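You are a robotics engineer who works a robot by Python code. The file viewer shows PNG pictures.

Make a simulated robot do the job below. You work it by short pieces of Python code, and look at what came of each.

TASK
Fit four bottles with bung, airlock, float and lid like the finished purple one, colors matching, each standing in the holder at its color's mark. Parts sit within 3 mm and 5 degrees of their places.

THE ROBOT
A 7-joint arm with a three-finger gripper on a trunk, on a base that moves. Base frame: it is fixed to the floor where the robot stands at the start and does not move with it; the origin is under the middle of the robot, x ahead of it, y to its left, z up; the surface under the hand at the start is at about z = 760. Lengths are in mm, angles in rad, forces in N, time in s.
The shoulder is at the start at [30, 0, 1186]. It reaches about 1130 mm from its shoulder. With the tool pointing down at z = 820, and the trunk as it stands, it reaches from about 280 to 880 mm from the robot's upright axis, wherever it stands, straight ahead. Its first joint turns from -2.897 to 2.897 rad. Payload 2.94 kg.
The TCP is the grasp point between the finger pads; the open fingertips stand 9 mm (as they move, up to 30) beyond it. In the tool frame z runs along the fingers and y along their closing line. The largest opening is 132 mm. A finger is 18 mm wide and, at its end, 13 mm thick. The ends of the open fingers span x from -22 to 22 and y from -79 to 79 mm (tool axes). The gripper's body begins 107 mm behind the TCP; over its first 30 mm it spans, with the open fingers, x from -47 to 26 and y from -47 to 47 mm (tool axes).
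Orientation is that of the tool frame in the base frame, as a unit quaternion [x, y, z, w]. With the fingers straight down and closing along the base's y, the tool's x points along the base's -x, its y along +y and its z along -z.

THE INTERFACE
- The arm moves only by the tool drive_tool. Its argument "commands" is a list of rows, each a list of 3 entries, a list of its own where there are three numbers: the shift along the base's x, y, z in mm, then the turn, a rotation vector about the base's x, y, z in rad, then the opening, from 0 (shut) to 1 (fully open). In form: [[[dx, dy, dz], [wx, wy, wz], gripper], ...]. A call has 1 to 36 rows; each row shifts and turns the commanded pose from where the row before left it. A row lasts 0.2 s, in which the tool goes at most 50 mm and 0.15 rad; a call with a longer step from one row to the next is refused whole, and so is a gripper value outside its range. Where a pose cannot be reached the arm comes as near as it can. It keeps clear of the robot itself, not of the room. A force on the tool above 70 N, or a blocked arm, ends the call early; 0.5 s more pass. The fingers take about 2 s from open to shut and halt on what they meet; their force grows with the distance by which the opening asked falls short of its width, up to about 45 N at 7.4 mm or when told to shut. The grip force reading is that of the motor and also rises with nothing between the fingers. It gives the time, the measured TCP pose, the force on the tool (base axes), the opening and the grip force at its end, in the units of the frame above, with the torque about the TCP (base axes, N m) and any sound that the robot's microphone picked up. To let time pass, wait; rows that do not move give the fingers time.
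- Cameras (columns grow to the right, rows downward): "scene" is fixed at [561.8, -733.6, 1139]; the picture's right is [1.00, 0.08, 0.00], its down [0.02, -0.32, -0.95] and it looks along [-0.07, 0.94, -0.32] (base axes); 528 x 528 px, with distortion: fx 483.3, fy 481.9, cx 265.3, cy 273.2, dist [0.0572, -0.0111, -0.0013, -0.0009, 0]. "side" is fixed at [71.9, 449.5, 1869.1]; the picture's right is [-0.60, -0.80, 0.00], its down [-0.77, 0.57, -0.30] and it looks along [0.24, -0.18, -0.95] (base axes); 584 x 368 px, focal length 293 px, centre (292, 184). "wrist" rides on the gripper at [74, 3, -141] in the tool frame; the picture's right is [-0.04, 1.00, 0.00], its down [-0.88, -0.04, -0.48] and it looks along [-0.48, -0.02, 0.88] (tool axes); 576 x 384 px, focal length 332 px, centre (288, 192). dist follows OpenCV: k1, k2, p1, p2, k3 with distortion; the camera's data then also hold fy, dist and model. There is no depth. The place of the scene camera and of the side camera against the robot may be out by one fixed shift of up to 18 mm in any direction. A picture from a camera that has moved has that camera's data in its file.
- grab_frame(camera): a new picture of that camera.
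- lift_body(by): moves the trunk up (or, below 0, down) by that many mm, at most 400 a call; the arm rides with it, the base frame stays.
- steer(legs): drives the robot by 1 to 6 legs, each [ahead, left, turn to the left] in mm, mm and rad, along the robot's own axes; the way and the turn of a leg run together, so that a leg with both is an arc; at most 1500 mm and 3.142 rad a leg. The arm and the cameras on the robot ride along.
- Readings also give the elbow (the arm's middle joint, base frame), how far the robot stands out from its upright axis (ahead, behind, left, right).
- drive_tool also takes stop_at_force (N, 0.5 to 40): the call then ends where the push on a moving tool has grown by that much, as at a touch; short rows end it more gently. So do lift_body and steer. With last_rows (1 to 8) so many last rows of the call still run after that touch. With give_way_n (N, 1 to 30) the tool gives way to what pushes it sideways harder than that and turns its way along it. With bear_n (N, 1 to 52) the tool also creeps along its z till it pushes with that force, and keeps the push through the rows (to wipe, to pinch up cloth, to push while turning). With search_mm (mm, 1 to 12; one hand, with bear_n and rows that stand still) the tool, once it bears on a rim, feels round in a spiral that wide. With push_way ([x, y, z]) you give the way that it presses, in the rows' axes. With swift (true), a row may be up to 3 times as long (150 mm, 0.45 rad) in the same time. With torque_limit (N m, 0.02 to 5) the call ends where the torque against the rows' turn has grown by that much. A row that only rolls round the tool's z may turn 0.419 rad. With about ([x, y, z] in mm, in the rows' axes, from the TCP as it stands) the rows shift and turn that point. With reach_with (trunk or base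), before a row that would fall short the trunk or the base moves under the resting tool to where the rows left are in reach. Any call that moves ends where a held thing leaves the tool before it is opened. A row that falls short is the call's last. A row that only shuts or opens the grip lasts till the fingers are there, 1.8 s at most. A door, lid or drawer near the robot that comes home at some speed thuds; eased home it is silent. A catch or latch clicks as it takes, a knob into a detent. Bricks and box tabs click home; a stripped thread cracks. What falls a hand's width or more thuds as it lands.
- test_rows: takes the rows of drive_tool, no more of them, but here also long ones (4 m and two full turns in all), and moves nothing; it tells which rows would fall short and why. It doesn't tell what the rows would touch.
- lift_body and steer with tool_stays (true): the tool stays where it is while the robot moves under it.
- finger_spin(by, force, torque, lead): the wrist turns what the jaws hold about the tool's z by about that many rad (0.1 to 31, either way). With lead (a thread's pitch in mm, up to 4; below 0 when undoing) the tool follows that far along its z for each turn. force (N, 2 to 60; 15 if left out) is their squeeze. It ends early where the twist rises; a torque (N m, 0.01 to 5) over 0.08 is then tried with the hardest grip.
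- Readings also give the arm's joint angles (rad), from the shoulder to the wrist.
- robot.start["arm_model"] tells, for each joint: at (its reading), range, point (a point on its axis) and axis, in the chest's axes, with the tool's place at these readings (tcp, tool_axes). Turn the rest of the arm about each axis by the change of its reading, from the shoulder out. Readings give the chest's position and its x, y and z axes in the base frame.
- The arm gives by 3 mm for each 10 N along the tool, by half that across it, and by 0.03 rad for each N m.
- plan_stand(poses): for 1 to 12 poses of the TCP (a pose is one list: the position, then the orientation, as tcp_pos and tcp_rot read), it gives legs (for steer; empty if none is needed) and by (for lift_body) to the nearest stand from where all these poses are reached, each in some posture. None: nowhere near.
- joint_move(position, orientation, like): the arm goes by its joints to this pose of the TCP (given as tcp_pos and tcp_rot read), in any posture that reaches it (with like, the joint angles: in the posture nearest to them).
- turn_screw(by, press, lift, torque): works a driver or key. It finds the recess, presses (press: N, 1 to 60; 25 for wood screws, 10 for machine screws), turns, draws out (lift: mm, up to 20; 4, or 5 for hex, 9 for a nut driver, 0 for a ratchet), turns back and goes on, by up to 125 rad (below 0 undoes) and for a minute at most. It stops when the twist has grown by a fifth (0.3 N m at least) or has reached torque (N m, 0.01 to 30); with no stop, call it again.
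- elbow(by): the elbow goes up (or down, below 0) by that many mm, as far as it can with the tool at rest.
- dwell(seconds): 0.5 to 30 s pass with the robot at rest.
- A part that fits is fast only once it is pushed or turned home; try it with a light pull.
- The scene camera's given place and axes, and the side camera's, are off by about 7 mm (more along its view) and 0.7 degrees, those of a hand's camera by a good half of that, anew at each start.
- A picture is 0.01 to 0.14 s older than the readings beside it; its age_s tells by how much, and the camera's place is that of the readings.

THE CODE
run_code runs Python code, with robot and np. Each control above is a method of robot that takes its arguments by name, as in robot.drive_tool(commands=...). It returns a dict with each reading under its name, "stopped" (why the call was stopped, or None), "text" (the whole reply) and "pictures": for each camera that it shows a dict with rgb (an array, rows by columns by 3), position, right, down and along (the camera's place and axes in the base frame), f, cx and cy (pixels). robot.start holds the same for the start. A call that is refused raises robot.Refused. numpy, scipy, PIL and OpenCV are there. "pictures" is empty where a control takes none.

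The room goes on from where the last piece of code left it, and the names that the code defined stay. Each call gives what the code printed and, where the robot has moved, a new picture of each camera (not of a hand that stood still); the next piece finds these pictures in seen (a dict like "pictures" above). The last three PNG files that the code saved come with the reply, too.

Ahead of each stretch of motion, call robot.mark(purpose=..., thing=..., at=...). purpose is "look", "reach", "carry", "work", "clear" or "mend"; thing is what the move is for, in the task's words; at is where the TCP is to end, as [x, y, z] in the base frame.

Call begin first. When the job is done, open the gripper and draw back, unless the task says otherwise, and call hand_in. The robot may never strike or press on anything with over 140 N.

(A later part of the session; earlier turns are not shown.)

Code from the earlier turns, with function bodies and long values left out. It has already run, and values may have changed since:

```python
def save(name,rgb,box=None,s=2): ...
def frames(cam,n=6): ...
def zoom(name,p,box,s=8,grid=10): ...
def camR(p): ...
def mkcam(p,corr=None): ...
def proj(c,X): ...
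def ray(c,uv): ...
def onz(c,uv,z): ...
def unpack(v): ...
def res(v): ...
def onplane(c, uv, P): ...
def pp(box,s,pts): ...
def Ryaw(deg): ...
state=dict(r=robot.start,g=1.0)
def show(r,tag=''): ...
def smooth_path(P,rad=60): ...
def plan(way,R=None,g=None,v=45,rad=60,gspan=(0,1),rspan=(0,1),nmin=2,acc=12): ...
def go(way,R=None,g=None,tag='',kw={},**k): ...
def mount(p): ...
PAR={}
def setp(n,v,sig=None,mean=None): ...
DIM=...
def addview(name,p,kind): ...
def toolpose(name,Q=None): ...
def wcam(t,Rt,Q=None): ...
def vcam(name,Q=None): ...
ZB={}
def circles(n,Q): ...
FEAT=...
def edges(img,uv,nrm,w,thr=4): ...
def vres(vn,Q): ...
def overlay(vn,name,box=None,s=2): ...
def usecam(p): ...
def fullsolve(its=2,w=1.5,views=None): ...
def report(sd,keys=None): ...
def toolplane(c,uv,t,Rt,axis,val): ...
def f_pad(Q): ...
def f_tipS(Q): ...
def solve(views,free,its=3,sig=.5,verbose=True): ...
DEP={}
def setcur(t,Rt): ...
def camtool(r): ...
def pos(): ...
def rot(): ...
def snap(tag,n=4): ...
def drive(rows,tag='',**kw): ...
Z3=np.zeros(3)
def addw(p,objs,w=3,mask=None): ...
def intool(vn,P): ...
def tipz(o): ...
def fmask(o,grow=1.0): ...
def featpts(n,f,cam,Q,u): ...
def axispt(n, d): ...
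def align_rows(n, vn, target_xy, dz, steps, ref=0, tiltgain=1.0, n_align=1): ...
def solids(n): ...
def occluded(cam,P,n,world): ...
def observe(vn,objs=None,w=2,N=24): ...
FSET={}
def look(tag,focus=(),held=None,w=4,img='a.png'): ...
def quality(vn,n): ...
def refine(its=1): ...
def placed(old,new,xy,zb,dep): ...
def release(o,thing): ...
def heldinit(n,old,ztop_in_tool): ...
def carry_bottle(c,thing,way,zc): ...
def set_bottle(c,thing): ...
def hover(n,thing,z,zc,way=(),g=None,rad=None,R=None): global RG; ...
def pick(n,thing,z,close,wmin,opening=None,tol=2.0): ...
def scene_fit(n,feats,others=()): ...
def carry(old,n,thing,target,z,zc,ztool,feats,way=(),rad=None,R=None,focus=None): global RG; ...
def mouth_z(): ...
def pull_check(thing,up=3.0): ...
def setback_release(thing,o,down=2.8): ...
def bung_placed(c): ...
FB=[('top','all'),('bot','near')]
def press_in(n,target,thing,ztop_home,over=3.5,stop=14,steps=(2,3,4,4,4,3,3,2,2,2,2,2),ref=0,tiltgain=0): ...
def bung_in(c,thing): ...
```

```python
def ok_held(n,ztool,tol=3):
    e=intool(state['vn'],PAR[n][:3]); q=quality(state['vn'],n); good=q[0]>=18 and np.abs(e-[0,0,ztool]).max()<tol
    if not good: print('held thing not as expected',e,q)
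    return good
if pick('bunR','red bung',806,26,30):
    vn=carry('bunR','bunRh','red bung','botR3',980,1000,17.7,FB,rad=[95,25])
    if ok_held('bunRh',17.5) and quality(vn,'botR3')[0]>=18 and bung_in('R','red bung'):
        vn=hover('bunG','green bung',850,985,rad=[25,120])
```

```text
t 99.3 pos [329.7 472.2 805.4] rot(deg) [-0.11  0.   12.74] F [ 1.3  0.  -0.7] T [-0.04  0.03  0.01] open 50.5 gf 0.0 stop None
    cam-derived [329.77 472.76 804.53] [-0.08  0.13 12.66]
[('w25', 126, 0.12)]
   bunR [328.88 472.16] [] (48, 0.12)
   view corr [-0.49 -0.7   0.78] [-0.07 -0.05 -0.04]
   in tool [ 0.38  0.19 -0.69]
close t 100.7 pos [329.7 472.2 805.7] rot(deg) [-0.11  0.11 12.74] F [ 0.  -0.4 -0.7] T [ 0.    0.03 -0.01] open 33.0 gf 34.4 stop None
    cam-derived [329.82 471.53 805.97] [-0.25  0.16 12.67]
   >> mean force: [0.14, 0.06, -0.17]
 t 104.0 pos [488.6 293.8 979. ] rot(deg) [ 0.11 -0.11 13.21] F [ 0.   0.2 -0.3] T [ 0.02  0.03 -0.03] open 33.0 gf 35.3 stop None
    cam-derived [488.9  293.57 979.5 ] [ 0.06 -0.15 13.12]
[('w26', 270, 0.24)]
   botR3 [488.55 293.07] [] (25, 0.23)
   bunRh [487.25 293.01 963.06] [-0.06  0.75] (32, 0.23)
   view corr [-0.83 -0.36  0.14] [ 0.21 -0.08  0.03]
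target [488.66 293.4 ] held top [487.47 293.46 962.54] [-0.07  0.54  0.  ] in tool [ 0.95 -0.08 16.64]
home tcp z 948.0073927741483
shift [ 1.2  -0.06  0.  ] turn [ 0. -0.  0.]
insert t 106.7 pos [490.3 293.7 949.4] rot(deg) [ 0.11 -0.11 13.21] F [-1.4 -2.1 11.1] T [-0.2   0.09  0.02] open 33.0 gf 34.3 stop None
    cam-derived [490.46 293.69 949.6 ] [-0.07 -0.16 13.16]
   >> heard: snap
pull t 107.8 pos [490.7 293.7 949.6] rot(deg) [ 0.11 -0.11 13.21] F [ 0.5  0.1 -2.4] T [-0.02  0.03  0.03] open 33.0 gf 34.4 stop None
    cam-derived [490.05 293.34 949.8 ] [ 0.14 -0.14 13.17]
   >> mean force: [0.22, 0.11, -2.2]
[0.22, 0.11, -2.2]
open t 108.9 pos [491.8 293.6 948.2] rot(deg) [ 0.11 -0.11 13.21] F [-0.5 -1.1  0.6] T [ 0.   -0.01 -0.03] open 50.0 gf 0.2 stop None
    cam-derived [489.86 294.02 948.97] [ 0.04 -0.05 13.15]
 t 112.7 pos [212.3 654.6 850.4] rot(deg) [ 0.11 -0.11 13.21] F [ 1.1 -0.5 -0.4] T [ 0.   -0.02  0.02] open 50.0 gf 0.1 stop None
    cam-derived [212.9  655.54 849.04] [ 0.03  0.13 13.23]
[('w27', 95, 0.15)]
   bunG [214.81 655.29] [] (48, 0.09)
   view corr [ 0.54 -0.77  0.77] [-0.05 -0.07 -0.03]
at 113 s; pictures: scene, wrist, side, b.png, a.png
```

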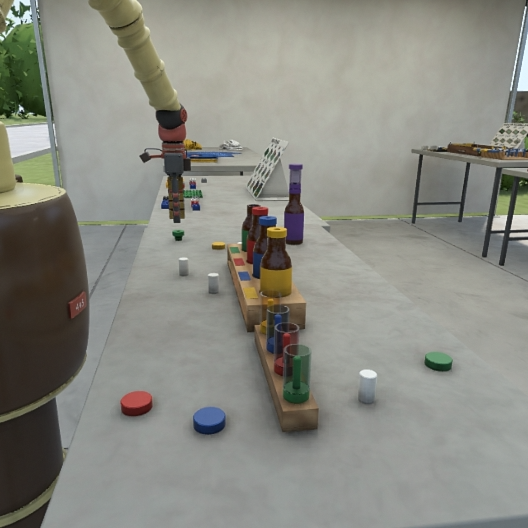

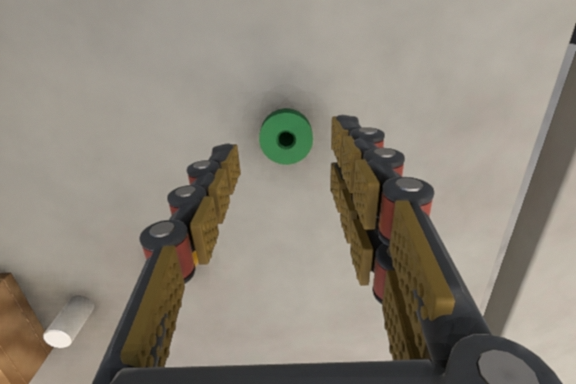

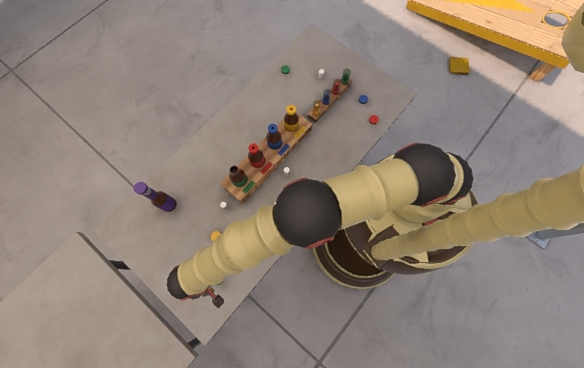

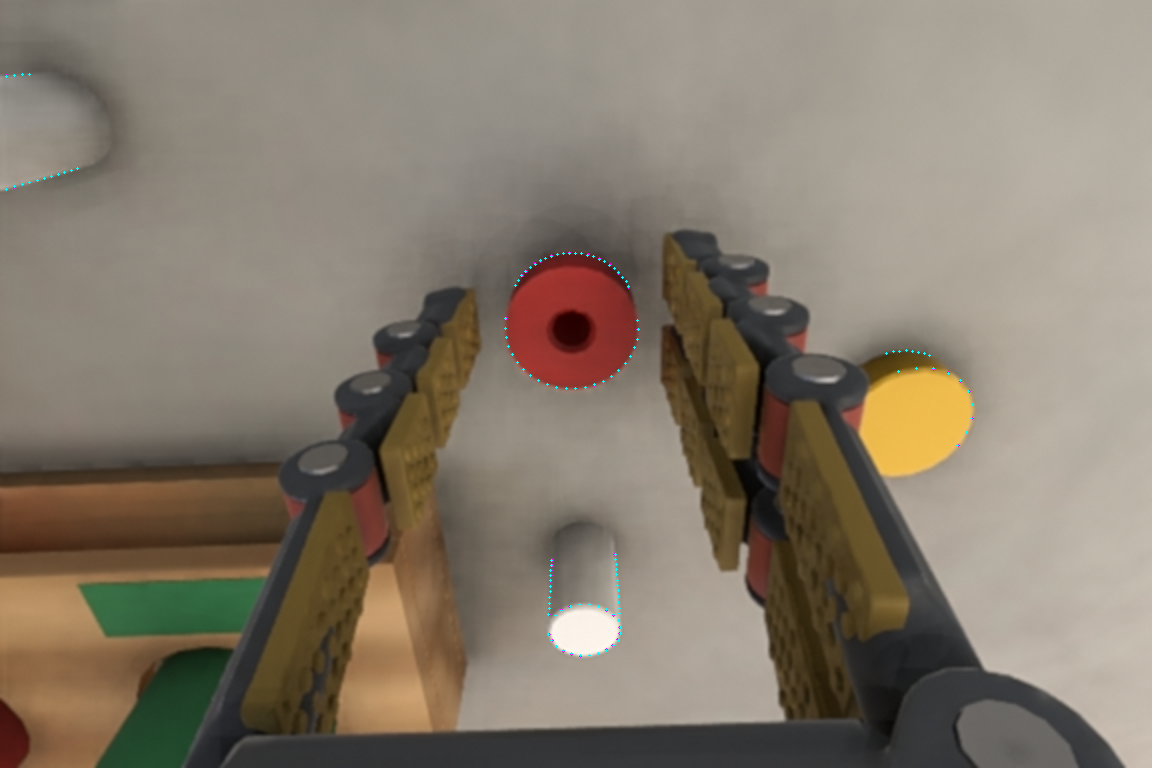

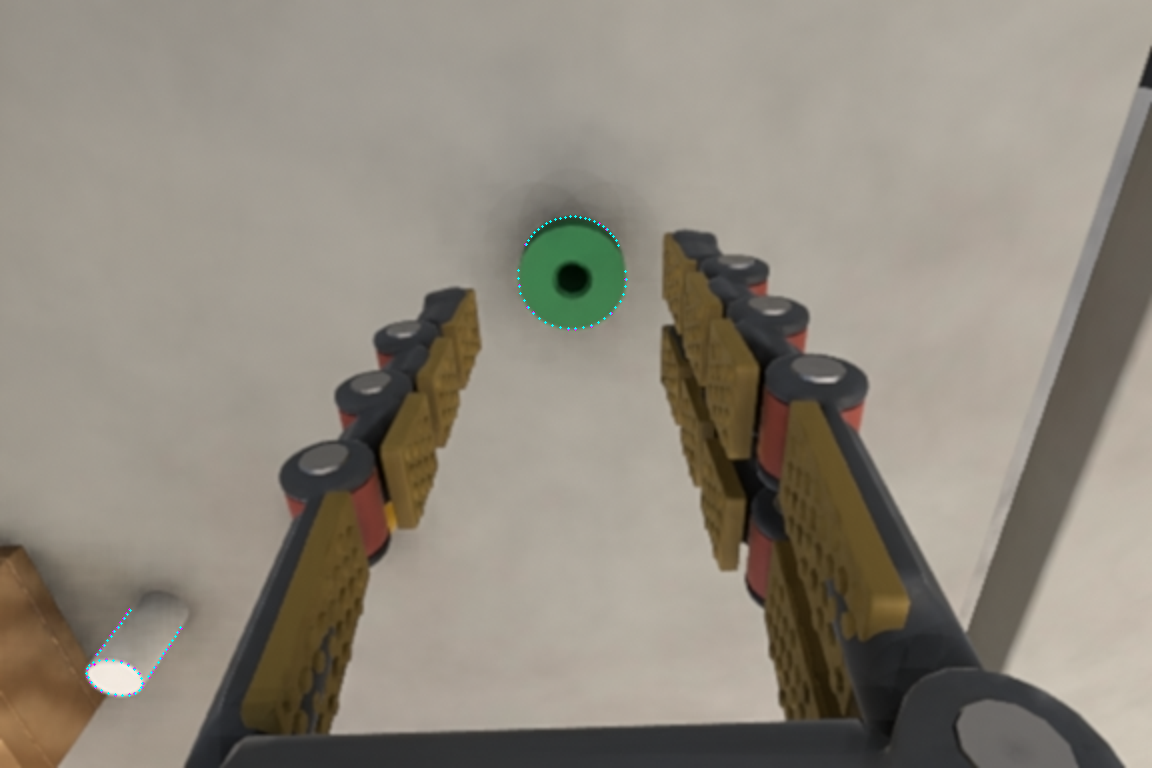

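```python
if pick('bunG','green bung',806,26,30):
    vn=carry('bunG','bunGh','green bung','botG3',980,1000,17.7,FB,rad=[130,25])
    if ok_held('bunGh',17.5) and quality(vn,'botG3')[0]>=18 and bung_in('G','green bung'):
        vn=hover('airG','green airlock',905,985,rad=[25,70],g=46/132)
```

```text
t 114.1 pos [216.3 654.3 804.9] rot(deg) [ 0.11  0.   12.63] F [0.1 0.2 0.7] T [-0.02  0.    0.02] open 50.0 gf 0.0 stop None
    cam-derived [215.91 655.48 804.4 ] [-0.07  0.07 12.64]
[('w28', 55, 0.12)]
   bunG [214.55 655.98] [] (48, 0.12)
   view corr [-0.02 -0.15  0.04] [-0.    0.01 -0.01]
   in tool [ 1.17  0.93 -1.56]
close t 115.7 pos [215.8 654.2 805.2] rot(deg) [ 0.   -0.34 12.74] F [-1.2  0.7  1.3] T [ 0.03 -0.01  0.  ] open 32.7 gf 34.2 stop None
    cam-derived [215.09 654.92 803.88] [-0.09 -0.3  12.71]
   >> mean force: [0.13, -0.02, 0.04]
 t 119.4 pos [468.2 392.3 982.2] rot(deg) [ 0.34  0.23 13.21] F [ 0.7  0.1 -0.5] T [0.03 0.   0.01] open 32.7 gf 34.8 stop None
    cam-derived [466.92 392.86 979.39] [ 0.42  0.28 13.23]
[('w29', 219, 0.26)]
   botG3 [466.25 390.75] [] (24, 0.2)
   bunGh [465.49 391.13 963.48] [-0.33  1.26] (34, 0.21)
   view corr [ 0.2  -1.54  0.41] [ 0.19 -0.06 -0.  ]
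target [466.35 391.59] held top [465.6  392.18 963.12] [-0.38  1.12  0.  ] in tool [ 1.59 -0.03 16.45]
home tcp z 947.8420319793613
shift [ 0.75 -0.6   0.  ] turn [ 0. -0.  0.]
insert t 122.0 pos [469.7 390.3 948.7] rot(deg) [ 0.34  0.23 13.21] F [-1.6  0.8  6.2] T [-0.14  0.06 -0.06] open 32.7 gf 34.5 stop None
    cam-derived [467.71 392.06 949.23] [ 0.22  0.31 13.22]
   >> heard: snap
pull t 123.1 pos [467.6 391.7 949.3] rot(deg) [ 0.34  0.23 13.21] F [ 0.1  1.5 -1.5] T [ 0.01 -0.06 -0.01] open 32.7 gf 34.2 stop None
    cam-derived [467.13 391.89 948.68] [ 0.22  0.35 13.18]
   >> mean force: [-0.3, 0.24, -2.2]
[-0.3, 0.24, -2.2]
open t 124.2 pos [467.6 390.1 948.7] rot(deg) [ 0.23  0.34 13.21] F [-0.1 -0.3 -0.6] T [-0.02  0.   -0.01] open 50.0 gf 0.1 stop None
    cam-derived [467.57 390.84 947.81] [ 0.24  0.32 13.18]
 t 129.4 pos [ 575.  -219.5  905.6] rot(deg) [ 0.23 -0.23 12.86] F [-0.9  0.7  0.2] T [-0.01  0.03  0.  ] open 46.0 gf 0.1 stop None
    cam-derived [ 575.21 -217.76  905.13] [ 0.06 -0.17 12.86]
[('w30', 234, 0.2)]
   airG [ 575.67 -218.33] [] (57, 0.14)
   view corr [ 0.13 -0.28 -0.3 ] [ 0.02 -0.04 -0.01]
at 129 s; pictures: scene, wrist, side, b.png, a.png
```

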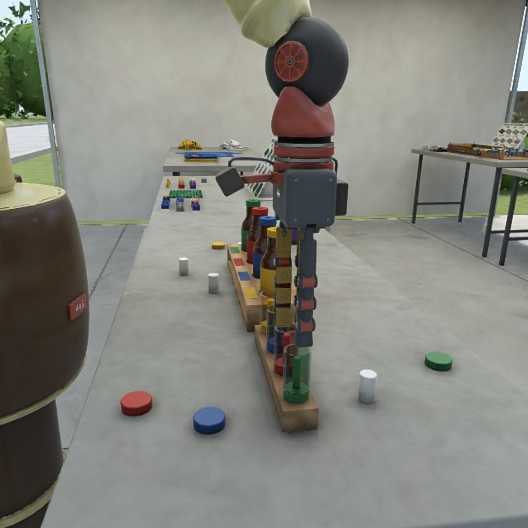

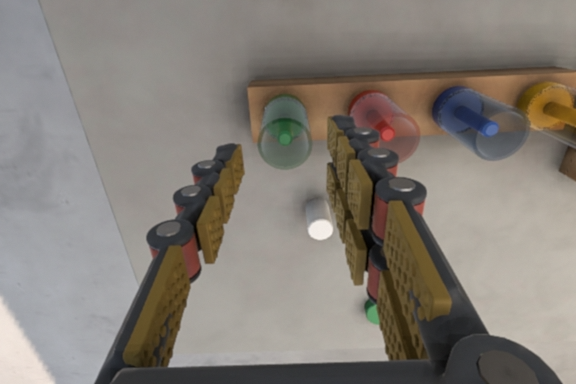

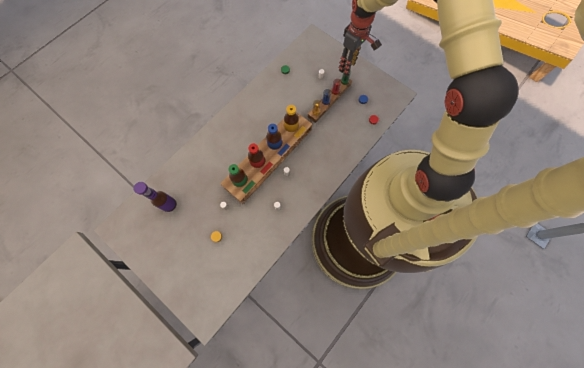

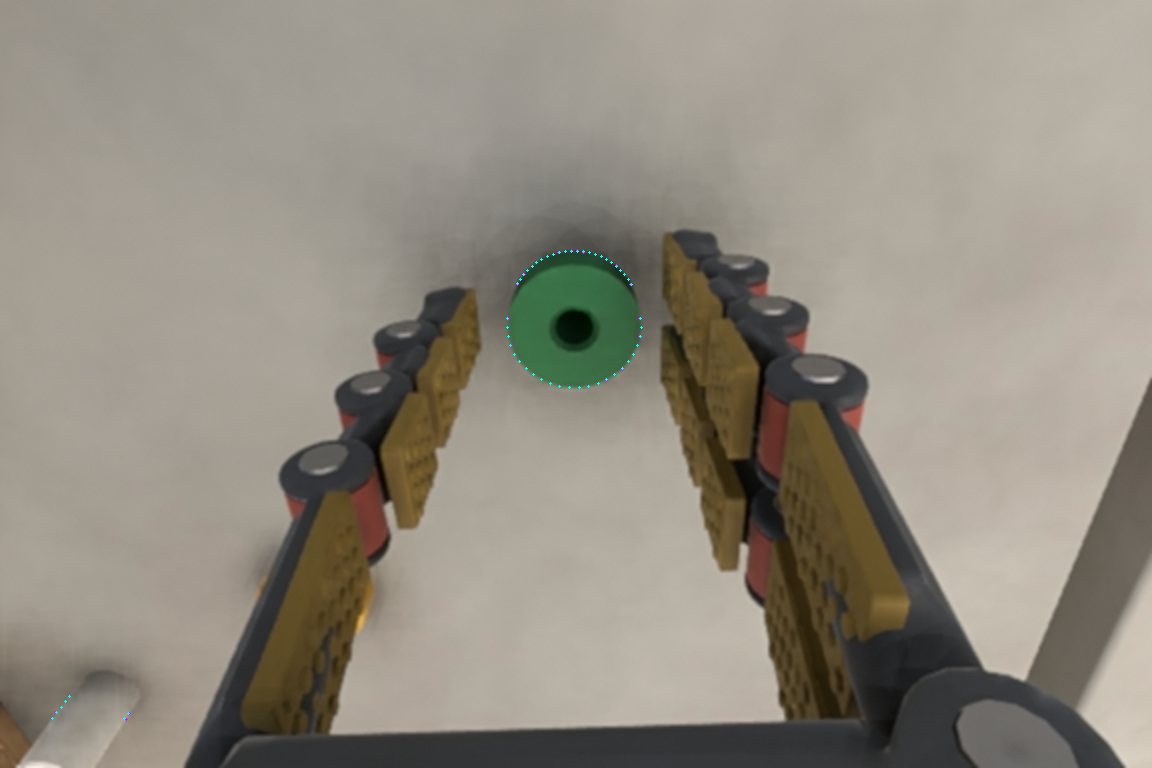

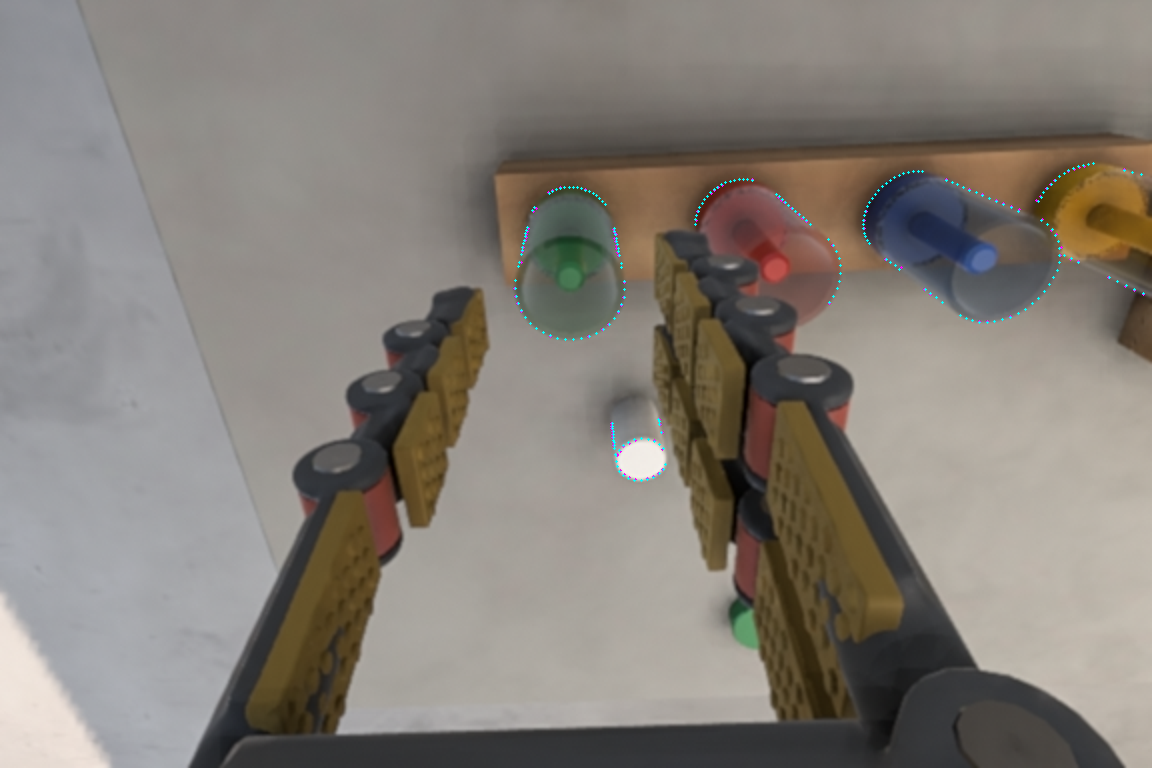

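```python
refine()
FA=[('top','all'),('bot','near'),(('top','bot'),'side')]
for c in 'YBRG': FSET['bun'+c+'3']=[('top','all'),('bot','near')]
if pick('airG','green airlock',859.5,26.5,29):
    vn=carry('airG','airGh','green airlock','bunG3',1042,1058,3,FA,rad=[80,25],focus=['bunG3','botG4','bunR3','botR4'])
    S5=frames('scene'); zoom('c.png',S5,(225,140,305,240),10,5)
```

```text
t 130.6 pos [ 576.1 -217.2  859. ] rot(deg) [ 0.    0.   12.86] F [ 0.2 -0.3  0.5] T [-0.02  0.03  0.01] open 46.0 gf 0.1 stop None
    cam-derived [ 576.67 -217.57  857.94] [-0.14  0.19 12.92]
[('w31', 188, 0.16)]
   airG [ 575.66 -218.45] [] (59, 0.17)
   view corr [-0.6  -0.07  0.58] [ 0.03 -0.08 -0.03]
   in tool [ 0.57 -0.7  -0.98]
close t 132.2 pos [ 575.5 -219.6  860. ] rot(deg) [ 0.    0.11 12.86] F [ 0.9 -0.5  0.2] T [-0.01 -0.01 -0.01] open 32.4 gf 25.4 stop None
    cam-derived [ 575.67 -219.09  860.02] [-0.15  0.28 12.8 ]
   >> mean force: [-0.11, 0.07, 0.2]
 t 137.7 pos [ 467.3  392.1 1042.8] rot(deg) [ 0.   -0.34 13.21] F [ 0.3  0.3 -0.3] T [ 0.04  0.05 -0.05] open 32.4 gf 25.0 stop None
    cam-derived [ 468.13  393.05 1042.31] [-0.07 -0.16 13.27]
[('w32', 307, 0.2)]
   bunG3 [465.31 391.53] [] (35, 0.14)
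   botG4 [465.08 391.83] [] (17, 0.16)
   bunR3 [489.05 294.53] [] (47, 0.16)
   botR4 [489.32 294.36] [] (20, 0.08)
   airGh [ 467.7   393.17 1039.76] [ 0.36 -0.23] (41, 0.18)
   view corr [-0.08  0.03  0.63] [ 0.05  0.   -0.09]
target [465.35 391.48] held top [ 467.67  393.05 1039.71] [ 0.39 -0.26 -0.  ] in tool [0.36 0.17 3.07]
at 138 s; pictures: scene, wrist, side, b.png, a.png, c.png
```

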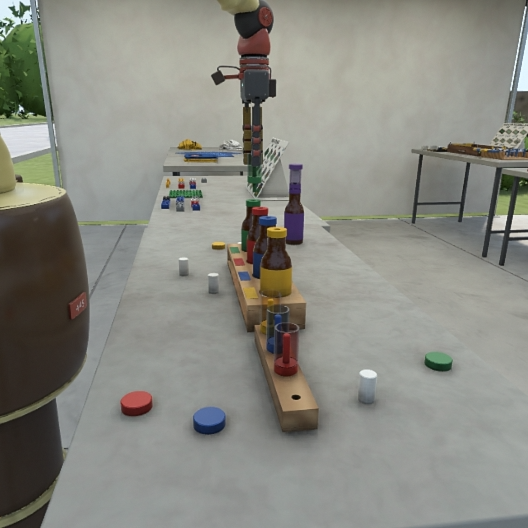

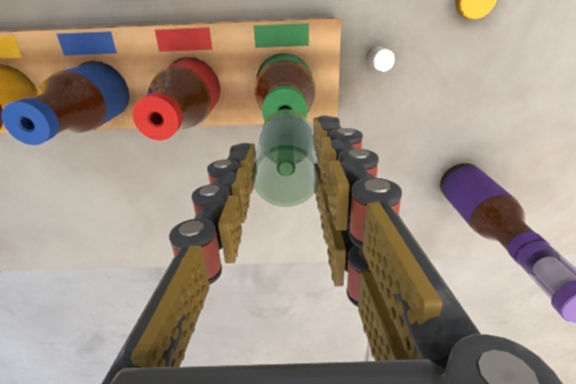

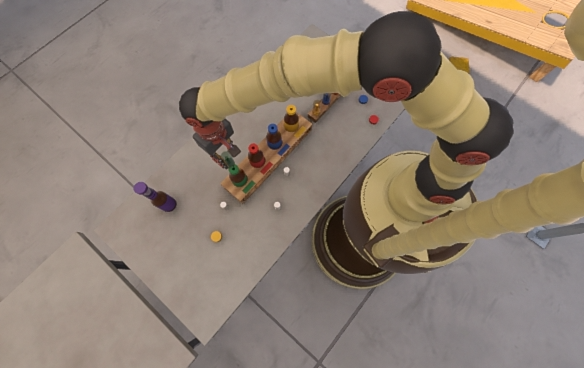

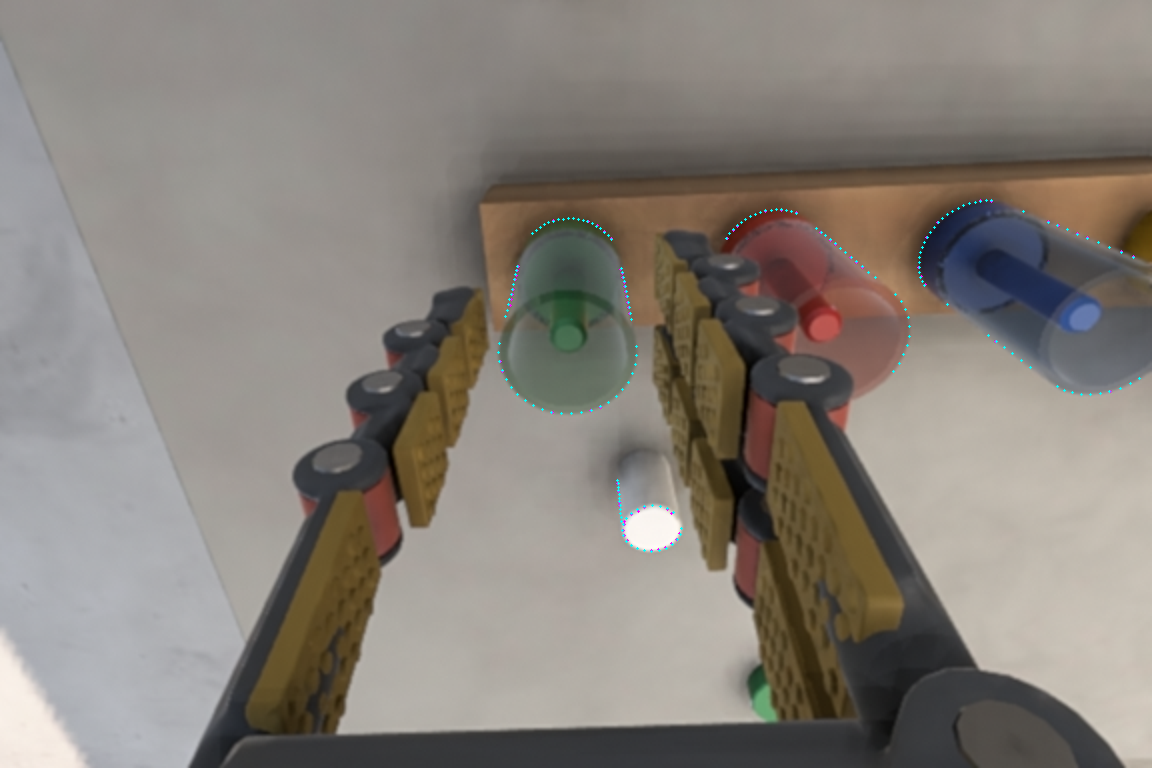

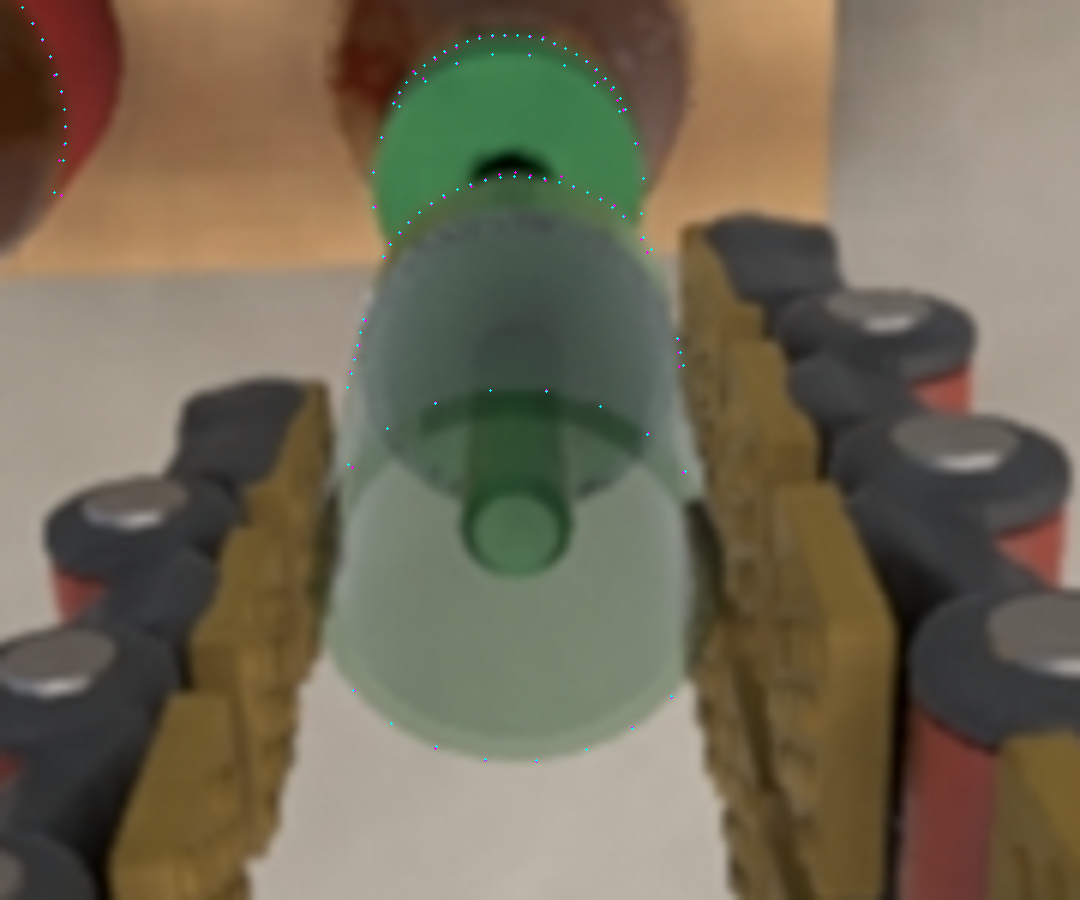

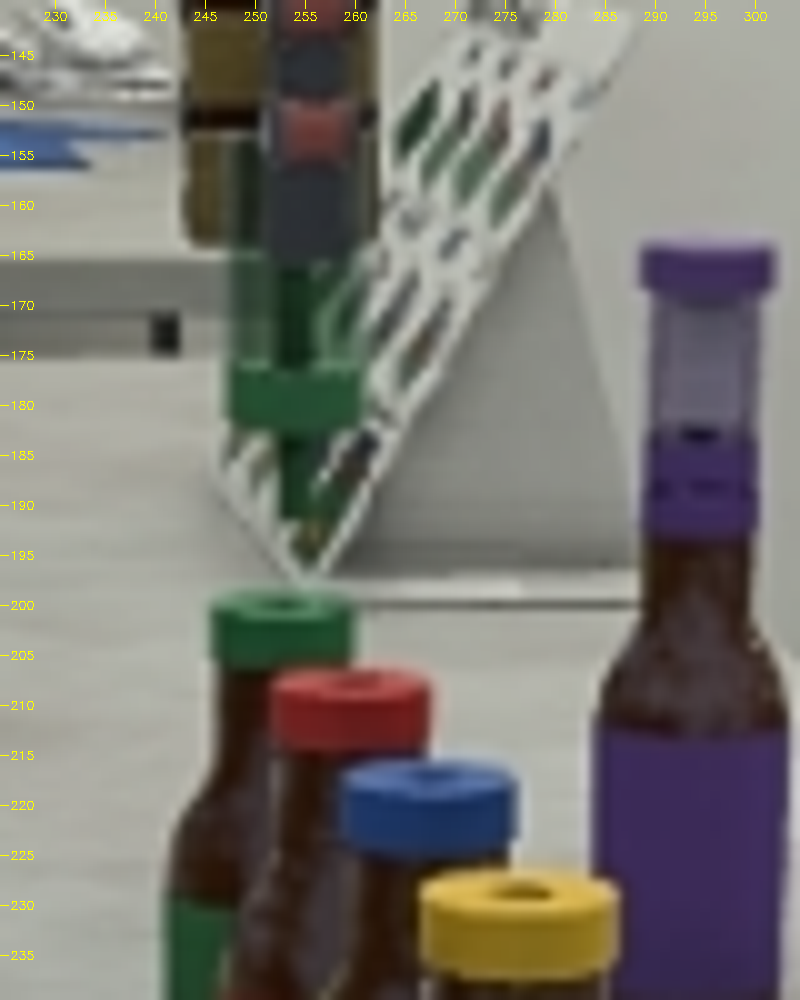

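```python
print(PAR['bun_s'],PAR['air_h'])
def bung_z(): return mouth_z()+PAR['bun_s'][0]
okk=press_in('airGh','bunG3','green airlock',bung_z()+PAR['air_h'][0],over=4,stop=15,steps=(2,3,4,4,3,3,3,3,4,4,4,3,2,2,2,2),ref=86,tiltgain=.5)
S5=frames('scene'); zoom('c.png',S5,(225,140,305,240),10,5)
```

```text
[11.81] [63.6]
home tcp z 998.5637014551222
shift [-2.51 -1.86  0.  ] turn [-0.2   0.13  0.  ]
insert t 141.7 pos [ 465.8  392.1 1001.5] rot(deg) [-0.11 -0.23 13.21] F [-0.7  1.   0.9] T [ 0.02 -0.05  0.07] open 32.4 gf 25.0 stop stopped in row 16: the force on the tool changed by as much as was asked; the commanded pose now lies on the row's line, as far along as the tool got
    cam-derived [ 466.55  391.36 1001.24] [-0.16 -0.28 13.2 ]
   >> heard: snap
   >> stopped in row 16: the force on the tool changed by as much as was asked; the commanded pose now lies on the row's line, as far along as the tool got
at 142 s; pictures: scene, wrist, side, c.png
```

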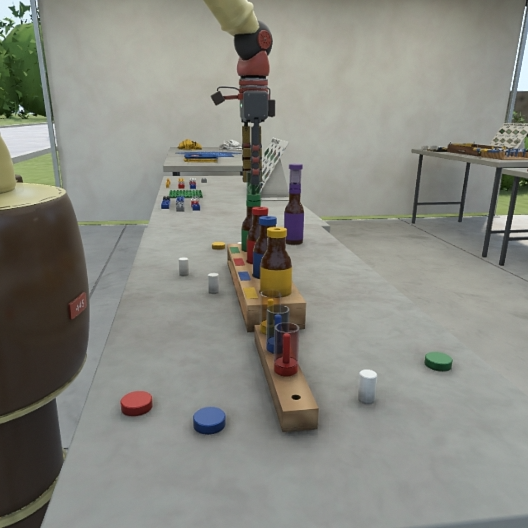

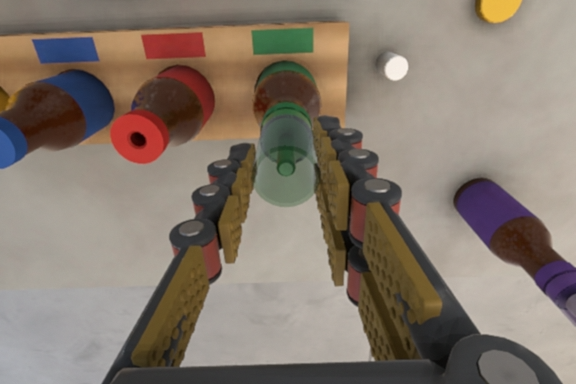

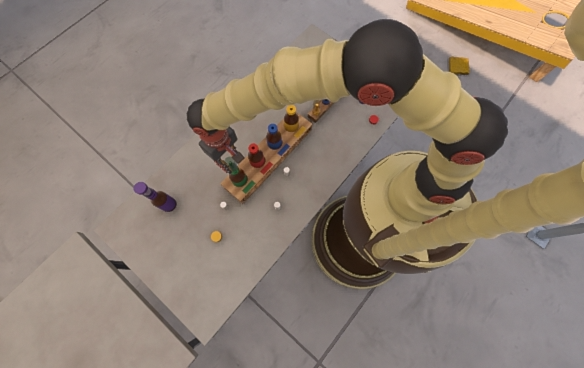

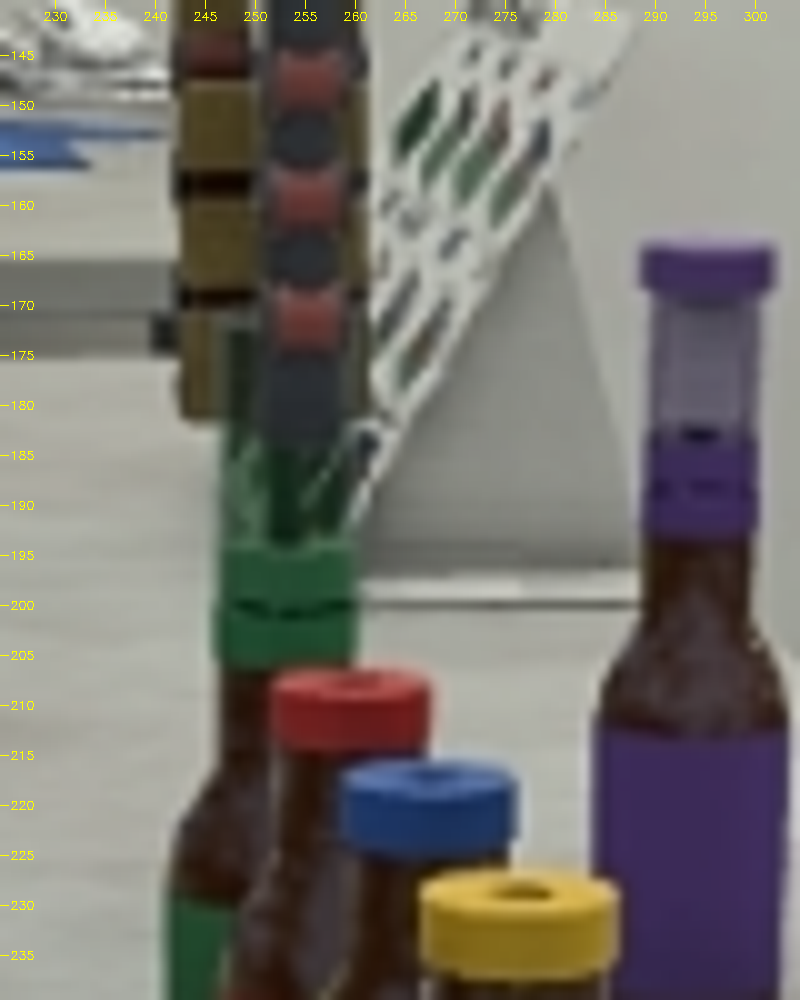

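```python
DIM['air_s']=1.5; setp('air_s',1.5,1.5)
def air_placed(c):
    n='air'+c+'5'; xy=PAR['bun'+c+'3'].copy()
    placed('air'+c,n,xy,lambda Q:Q['hol_f'][0]+Q['bot_h'][0]+Q['bun_s'][0]+Q['air_s'][0],['hol_f','bot_h','bun_s','air_s'])
    placed('bun'+c+'3','bun'+c+'5',xy,ZB['bun'+c+'3'],DEP['bun'+c+'3']); FSET['bun'+c+'5']=[('bot','near')]
    placed('bot'+c+'4','bot'+c+'5',xy,ZB['bot'+c+'4'],DEP['bot'+c+'4']); FSET['bot'+c+'5']=[('l1','near')]
    FSET[n]=[('top','far'),(('top','bot'),'side')]
r=pull_check('green airlock',3.5)
if r['mean force'][2]<-1.8:
    setback_release('green airlock',46); air_placed('G')
    vn=hover('airR','red airlock',905,1052,rad=[18,120])
```

```text
pull t 142.9 pos [ 467.2  388.4 1004.9] rot(deg) [-0.23 -0.11 13.33] F [-1.2 -0.1 -2.9] T [-0.03  0.01 -0.02] open 32.4 gf 25.9 stop None
    cam-derived [ 466.2   389.52 1004.41] [-0.21 -0.26 13.26]
   >> mean force: [0.32, 0.6, -2.95]
[0.32, 0.6, -2.95]
open t 144.0 pos [ 465.7  389.5 1002.1] rot(deg) [-0.23 -0.11 13.33] F [0.1 0.1 0.3] T [0.   0.01 0.02] open 46.0 gf 0.0 stop None
    cam-derived [ 464.69  389.75 1002.3 ] [-0.2  -0.17 13.21]
 t 149.0 pos [ 562.6 -155.4  904.6] rot(deg) [ 0.    0.   13.21] F [ 0.2  0.  -0.2] T [-0.03  0.01 -0.03] open 46.0 gf 0.0 stop None
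    cam-derived [ 561.44 -154.74  904.72] [-0.13 -0.03 13.2 ]
[('w33', 261, 0.15)]
   airR [ 561.13 -154.96] [] (50, 0.18)
   view corr [ 0.29  0.23 -0.87] [ 0.04  0.01 -0.02]
at 149 s; pictures: scene, wrist, side, a.png
```

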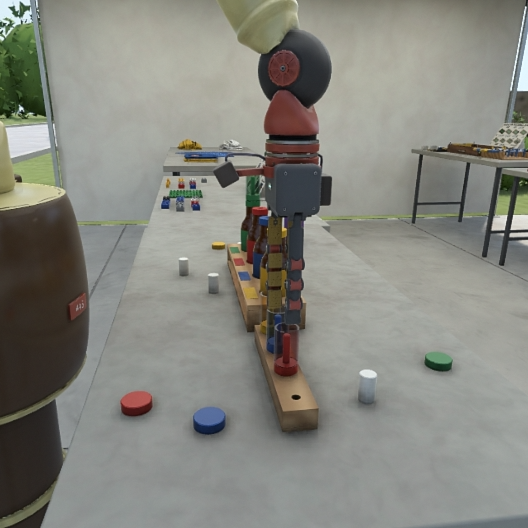

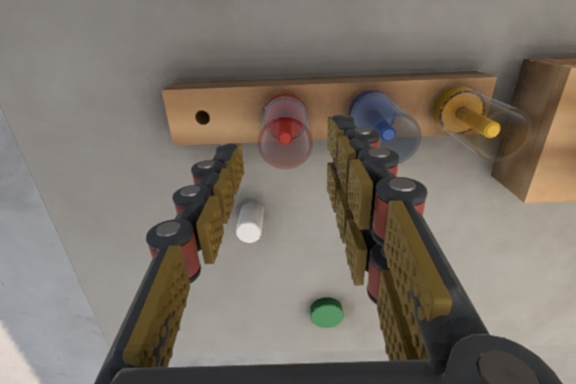

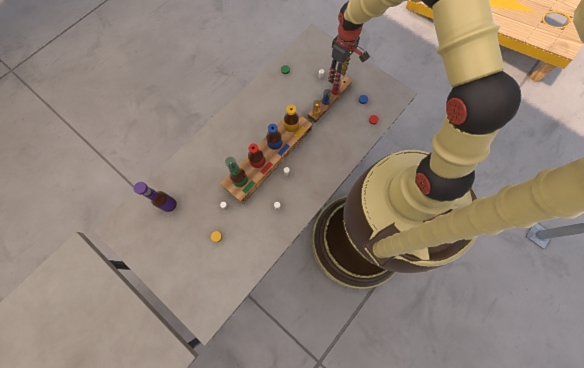

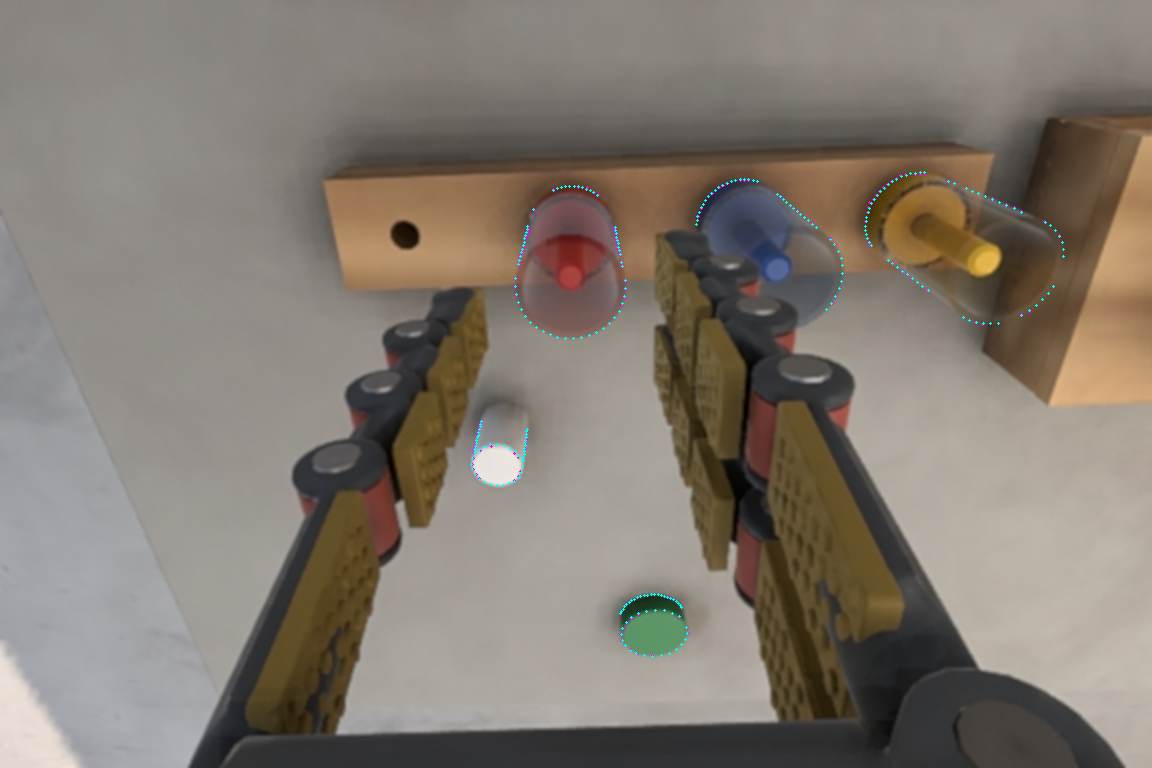

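```python
def air_in(c,thing):
    n='air'+c+'h'; vn=state['vn']
    if not(ok_held(n,3) and quality(vn,'bun'+c+'3')[0]>=18 and np.abs(PAR[n][3:5]).max()<np.radians(2)): print('check first'); return False
    if not press_in(n,'bun'+c+'3',thing,bung_z()+PAR['air_h'][0]+1.5,over=4.5,stop=15,steps=(2,3,4,4,3,3,3,3,4,4,4,3,2,2,2,2),ref=86,tiltgain=.5): print('no snap'); return False
    r=pull_check(thing,3.5)
    if r['mean force'][2]>-1.8: print('not holding?'); return False
    setback_release(thing,46); air_placed(c); return True
if pick('airR','red airlock',859.5,26.5,29):
    vn=carry('airR','airRh','red airlock','bunR3',1040,1055,3,FA,rad=[80,25],focus=['bunR3','botR4','airG5','bunG5','botG5'])
    if air_in('R','red airlock'):
        vn=hover('airB','blue airlock',905,1052,rad=[18,100])
```

```text
t 150.3 pos [ 562.1 -155.3  860.4] rot(deg) [ 0.11  0.23 12.63] F [ 0.1  0.8 -0.8] T [0.   0.01 0.  ] open 46.0 gf 0.0 stop None
    cam-derived [ 561.58 -155.75  860.11] [ 0.01  0.15 12.72]
[('w34', 236, 0.16)]
   airR [ 561.23 -155.15] [] (60, 0.13)
   view corr [-0.16 -0.    0.08] [ 0.02 -0.01 -0.01]
   in tool [0.05 0.63 0.69]
close t 151.7 pos [ 562.1 -155.1  860.3] rot(deg) [ 0.11  0.34 12.63] F [0.7 0.5 0.9] T [-0.04 -0.04  0.01] open 31.9 gf 25.6 stop None
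    cam-derived [ 561.44 -155.56  859.9 ] [ 0.05  0.24 12.72]
   >> mean force: [0.08, 0.02, 0.0]
 t 156.5 pos [ 489.1  294.7 1041.3] rot(deg) [-0.11  0.11 13.1 ] F [0.3 0.4 0.2] T [ 0.03 -0.01 -0.03] open 31.9 gf 25.3 stop None
    cam-derived [ 488.71  294.6  1041.85] [-0.1   0.11 13.12]
[('w35', 438, 0.17)]
   bunR3 [488.92 294.55] [] (29, 0.19)
   botR4 [489.31 294.17] [] (16, 0.25)
   airG5 [464.32 390.68] [] (42, 0.24)
   bunG5 [464.1  389.66] [] (24, 0.14)
   botG5 [464.23 389.81] [] (21, 0.13)
   airRh [ 487.79  295.32 1037.2 ] [-0.12 -0.15] (39, 0.11)
   view corr [-0.57  0.42 -0.87] [ 0.04 -0.04  0.  ]
target [489.14 294.54] held top [ 488.07  295.4  1037.4 ] [-0.13 -0.12 -0.  ] in tool [0.22 0.44 3.69]
home tcp z 1001.0137011384232
shift [ 0.98 -0.77  0.  ] turn [0.06 0.06 0.  ]
insert t 159.9 pos [ 490.6  294.4 1002.2] rot(deg) [ 0.    0.11 13.1 ] F [-1.5 -1.1 12.4] T [-0.07  0.07  0.01] open 31.9 gf 25.6 stop None
    cam-derived [ 489.58  293.69 1002.54] [-0.07  0.2  13.15]
   >> heard: snap
pull t 161.0 pos [ 489.8  292.7 1002. ] rot(deg) [-0.11  0.11 13.1 ] F [-0.3  0.3 -3.1] T [ 0.02 -0.05 -0.01] open 31.9 gf 25.5 stop None
    cam-derived [ 488.94  294.53 1003.25] [-0.13  0.34 13.18]
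   >> mean force: [0.44, 0.22, -2.07]
[0.44, 0.22, -2.07]
open t 162.1 pos [ 490.5  293.  1001.4] rot(deg) [-0.11  0.23 13.1 ] F [ 0.1 -0.6  1.1] T [-0.02  0.03  0.02] open 45.9 gf 0.0 stop None
    cam-derived [ 489.72  294.55 1001.16] [-0.25  0.25 13.08]
 t 166.5 pos [548.7 -92.4 904.3] rot(deg) [ 0.34 -0.23 13.1 ] F [ 0.3  0.1 -0.3] T [0.02 0.   0.01] open 45.9 gf 0.1 stop None
    cam-derived [545.47 -92.24 904.02] [ 0.26 -0.07 13.07]
[('w36', 164, 0.18)]
   airB [548.26 -91.77] [] (34, 0.47)
   view corr [ 1.03 -0.58  0.32] [-0.01 -0.02  0.1 ]
at 167 s; pictures: scene, wrist, side, b.png, a.png
```

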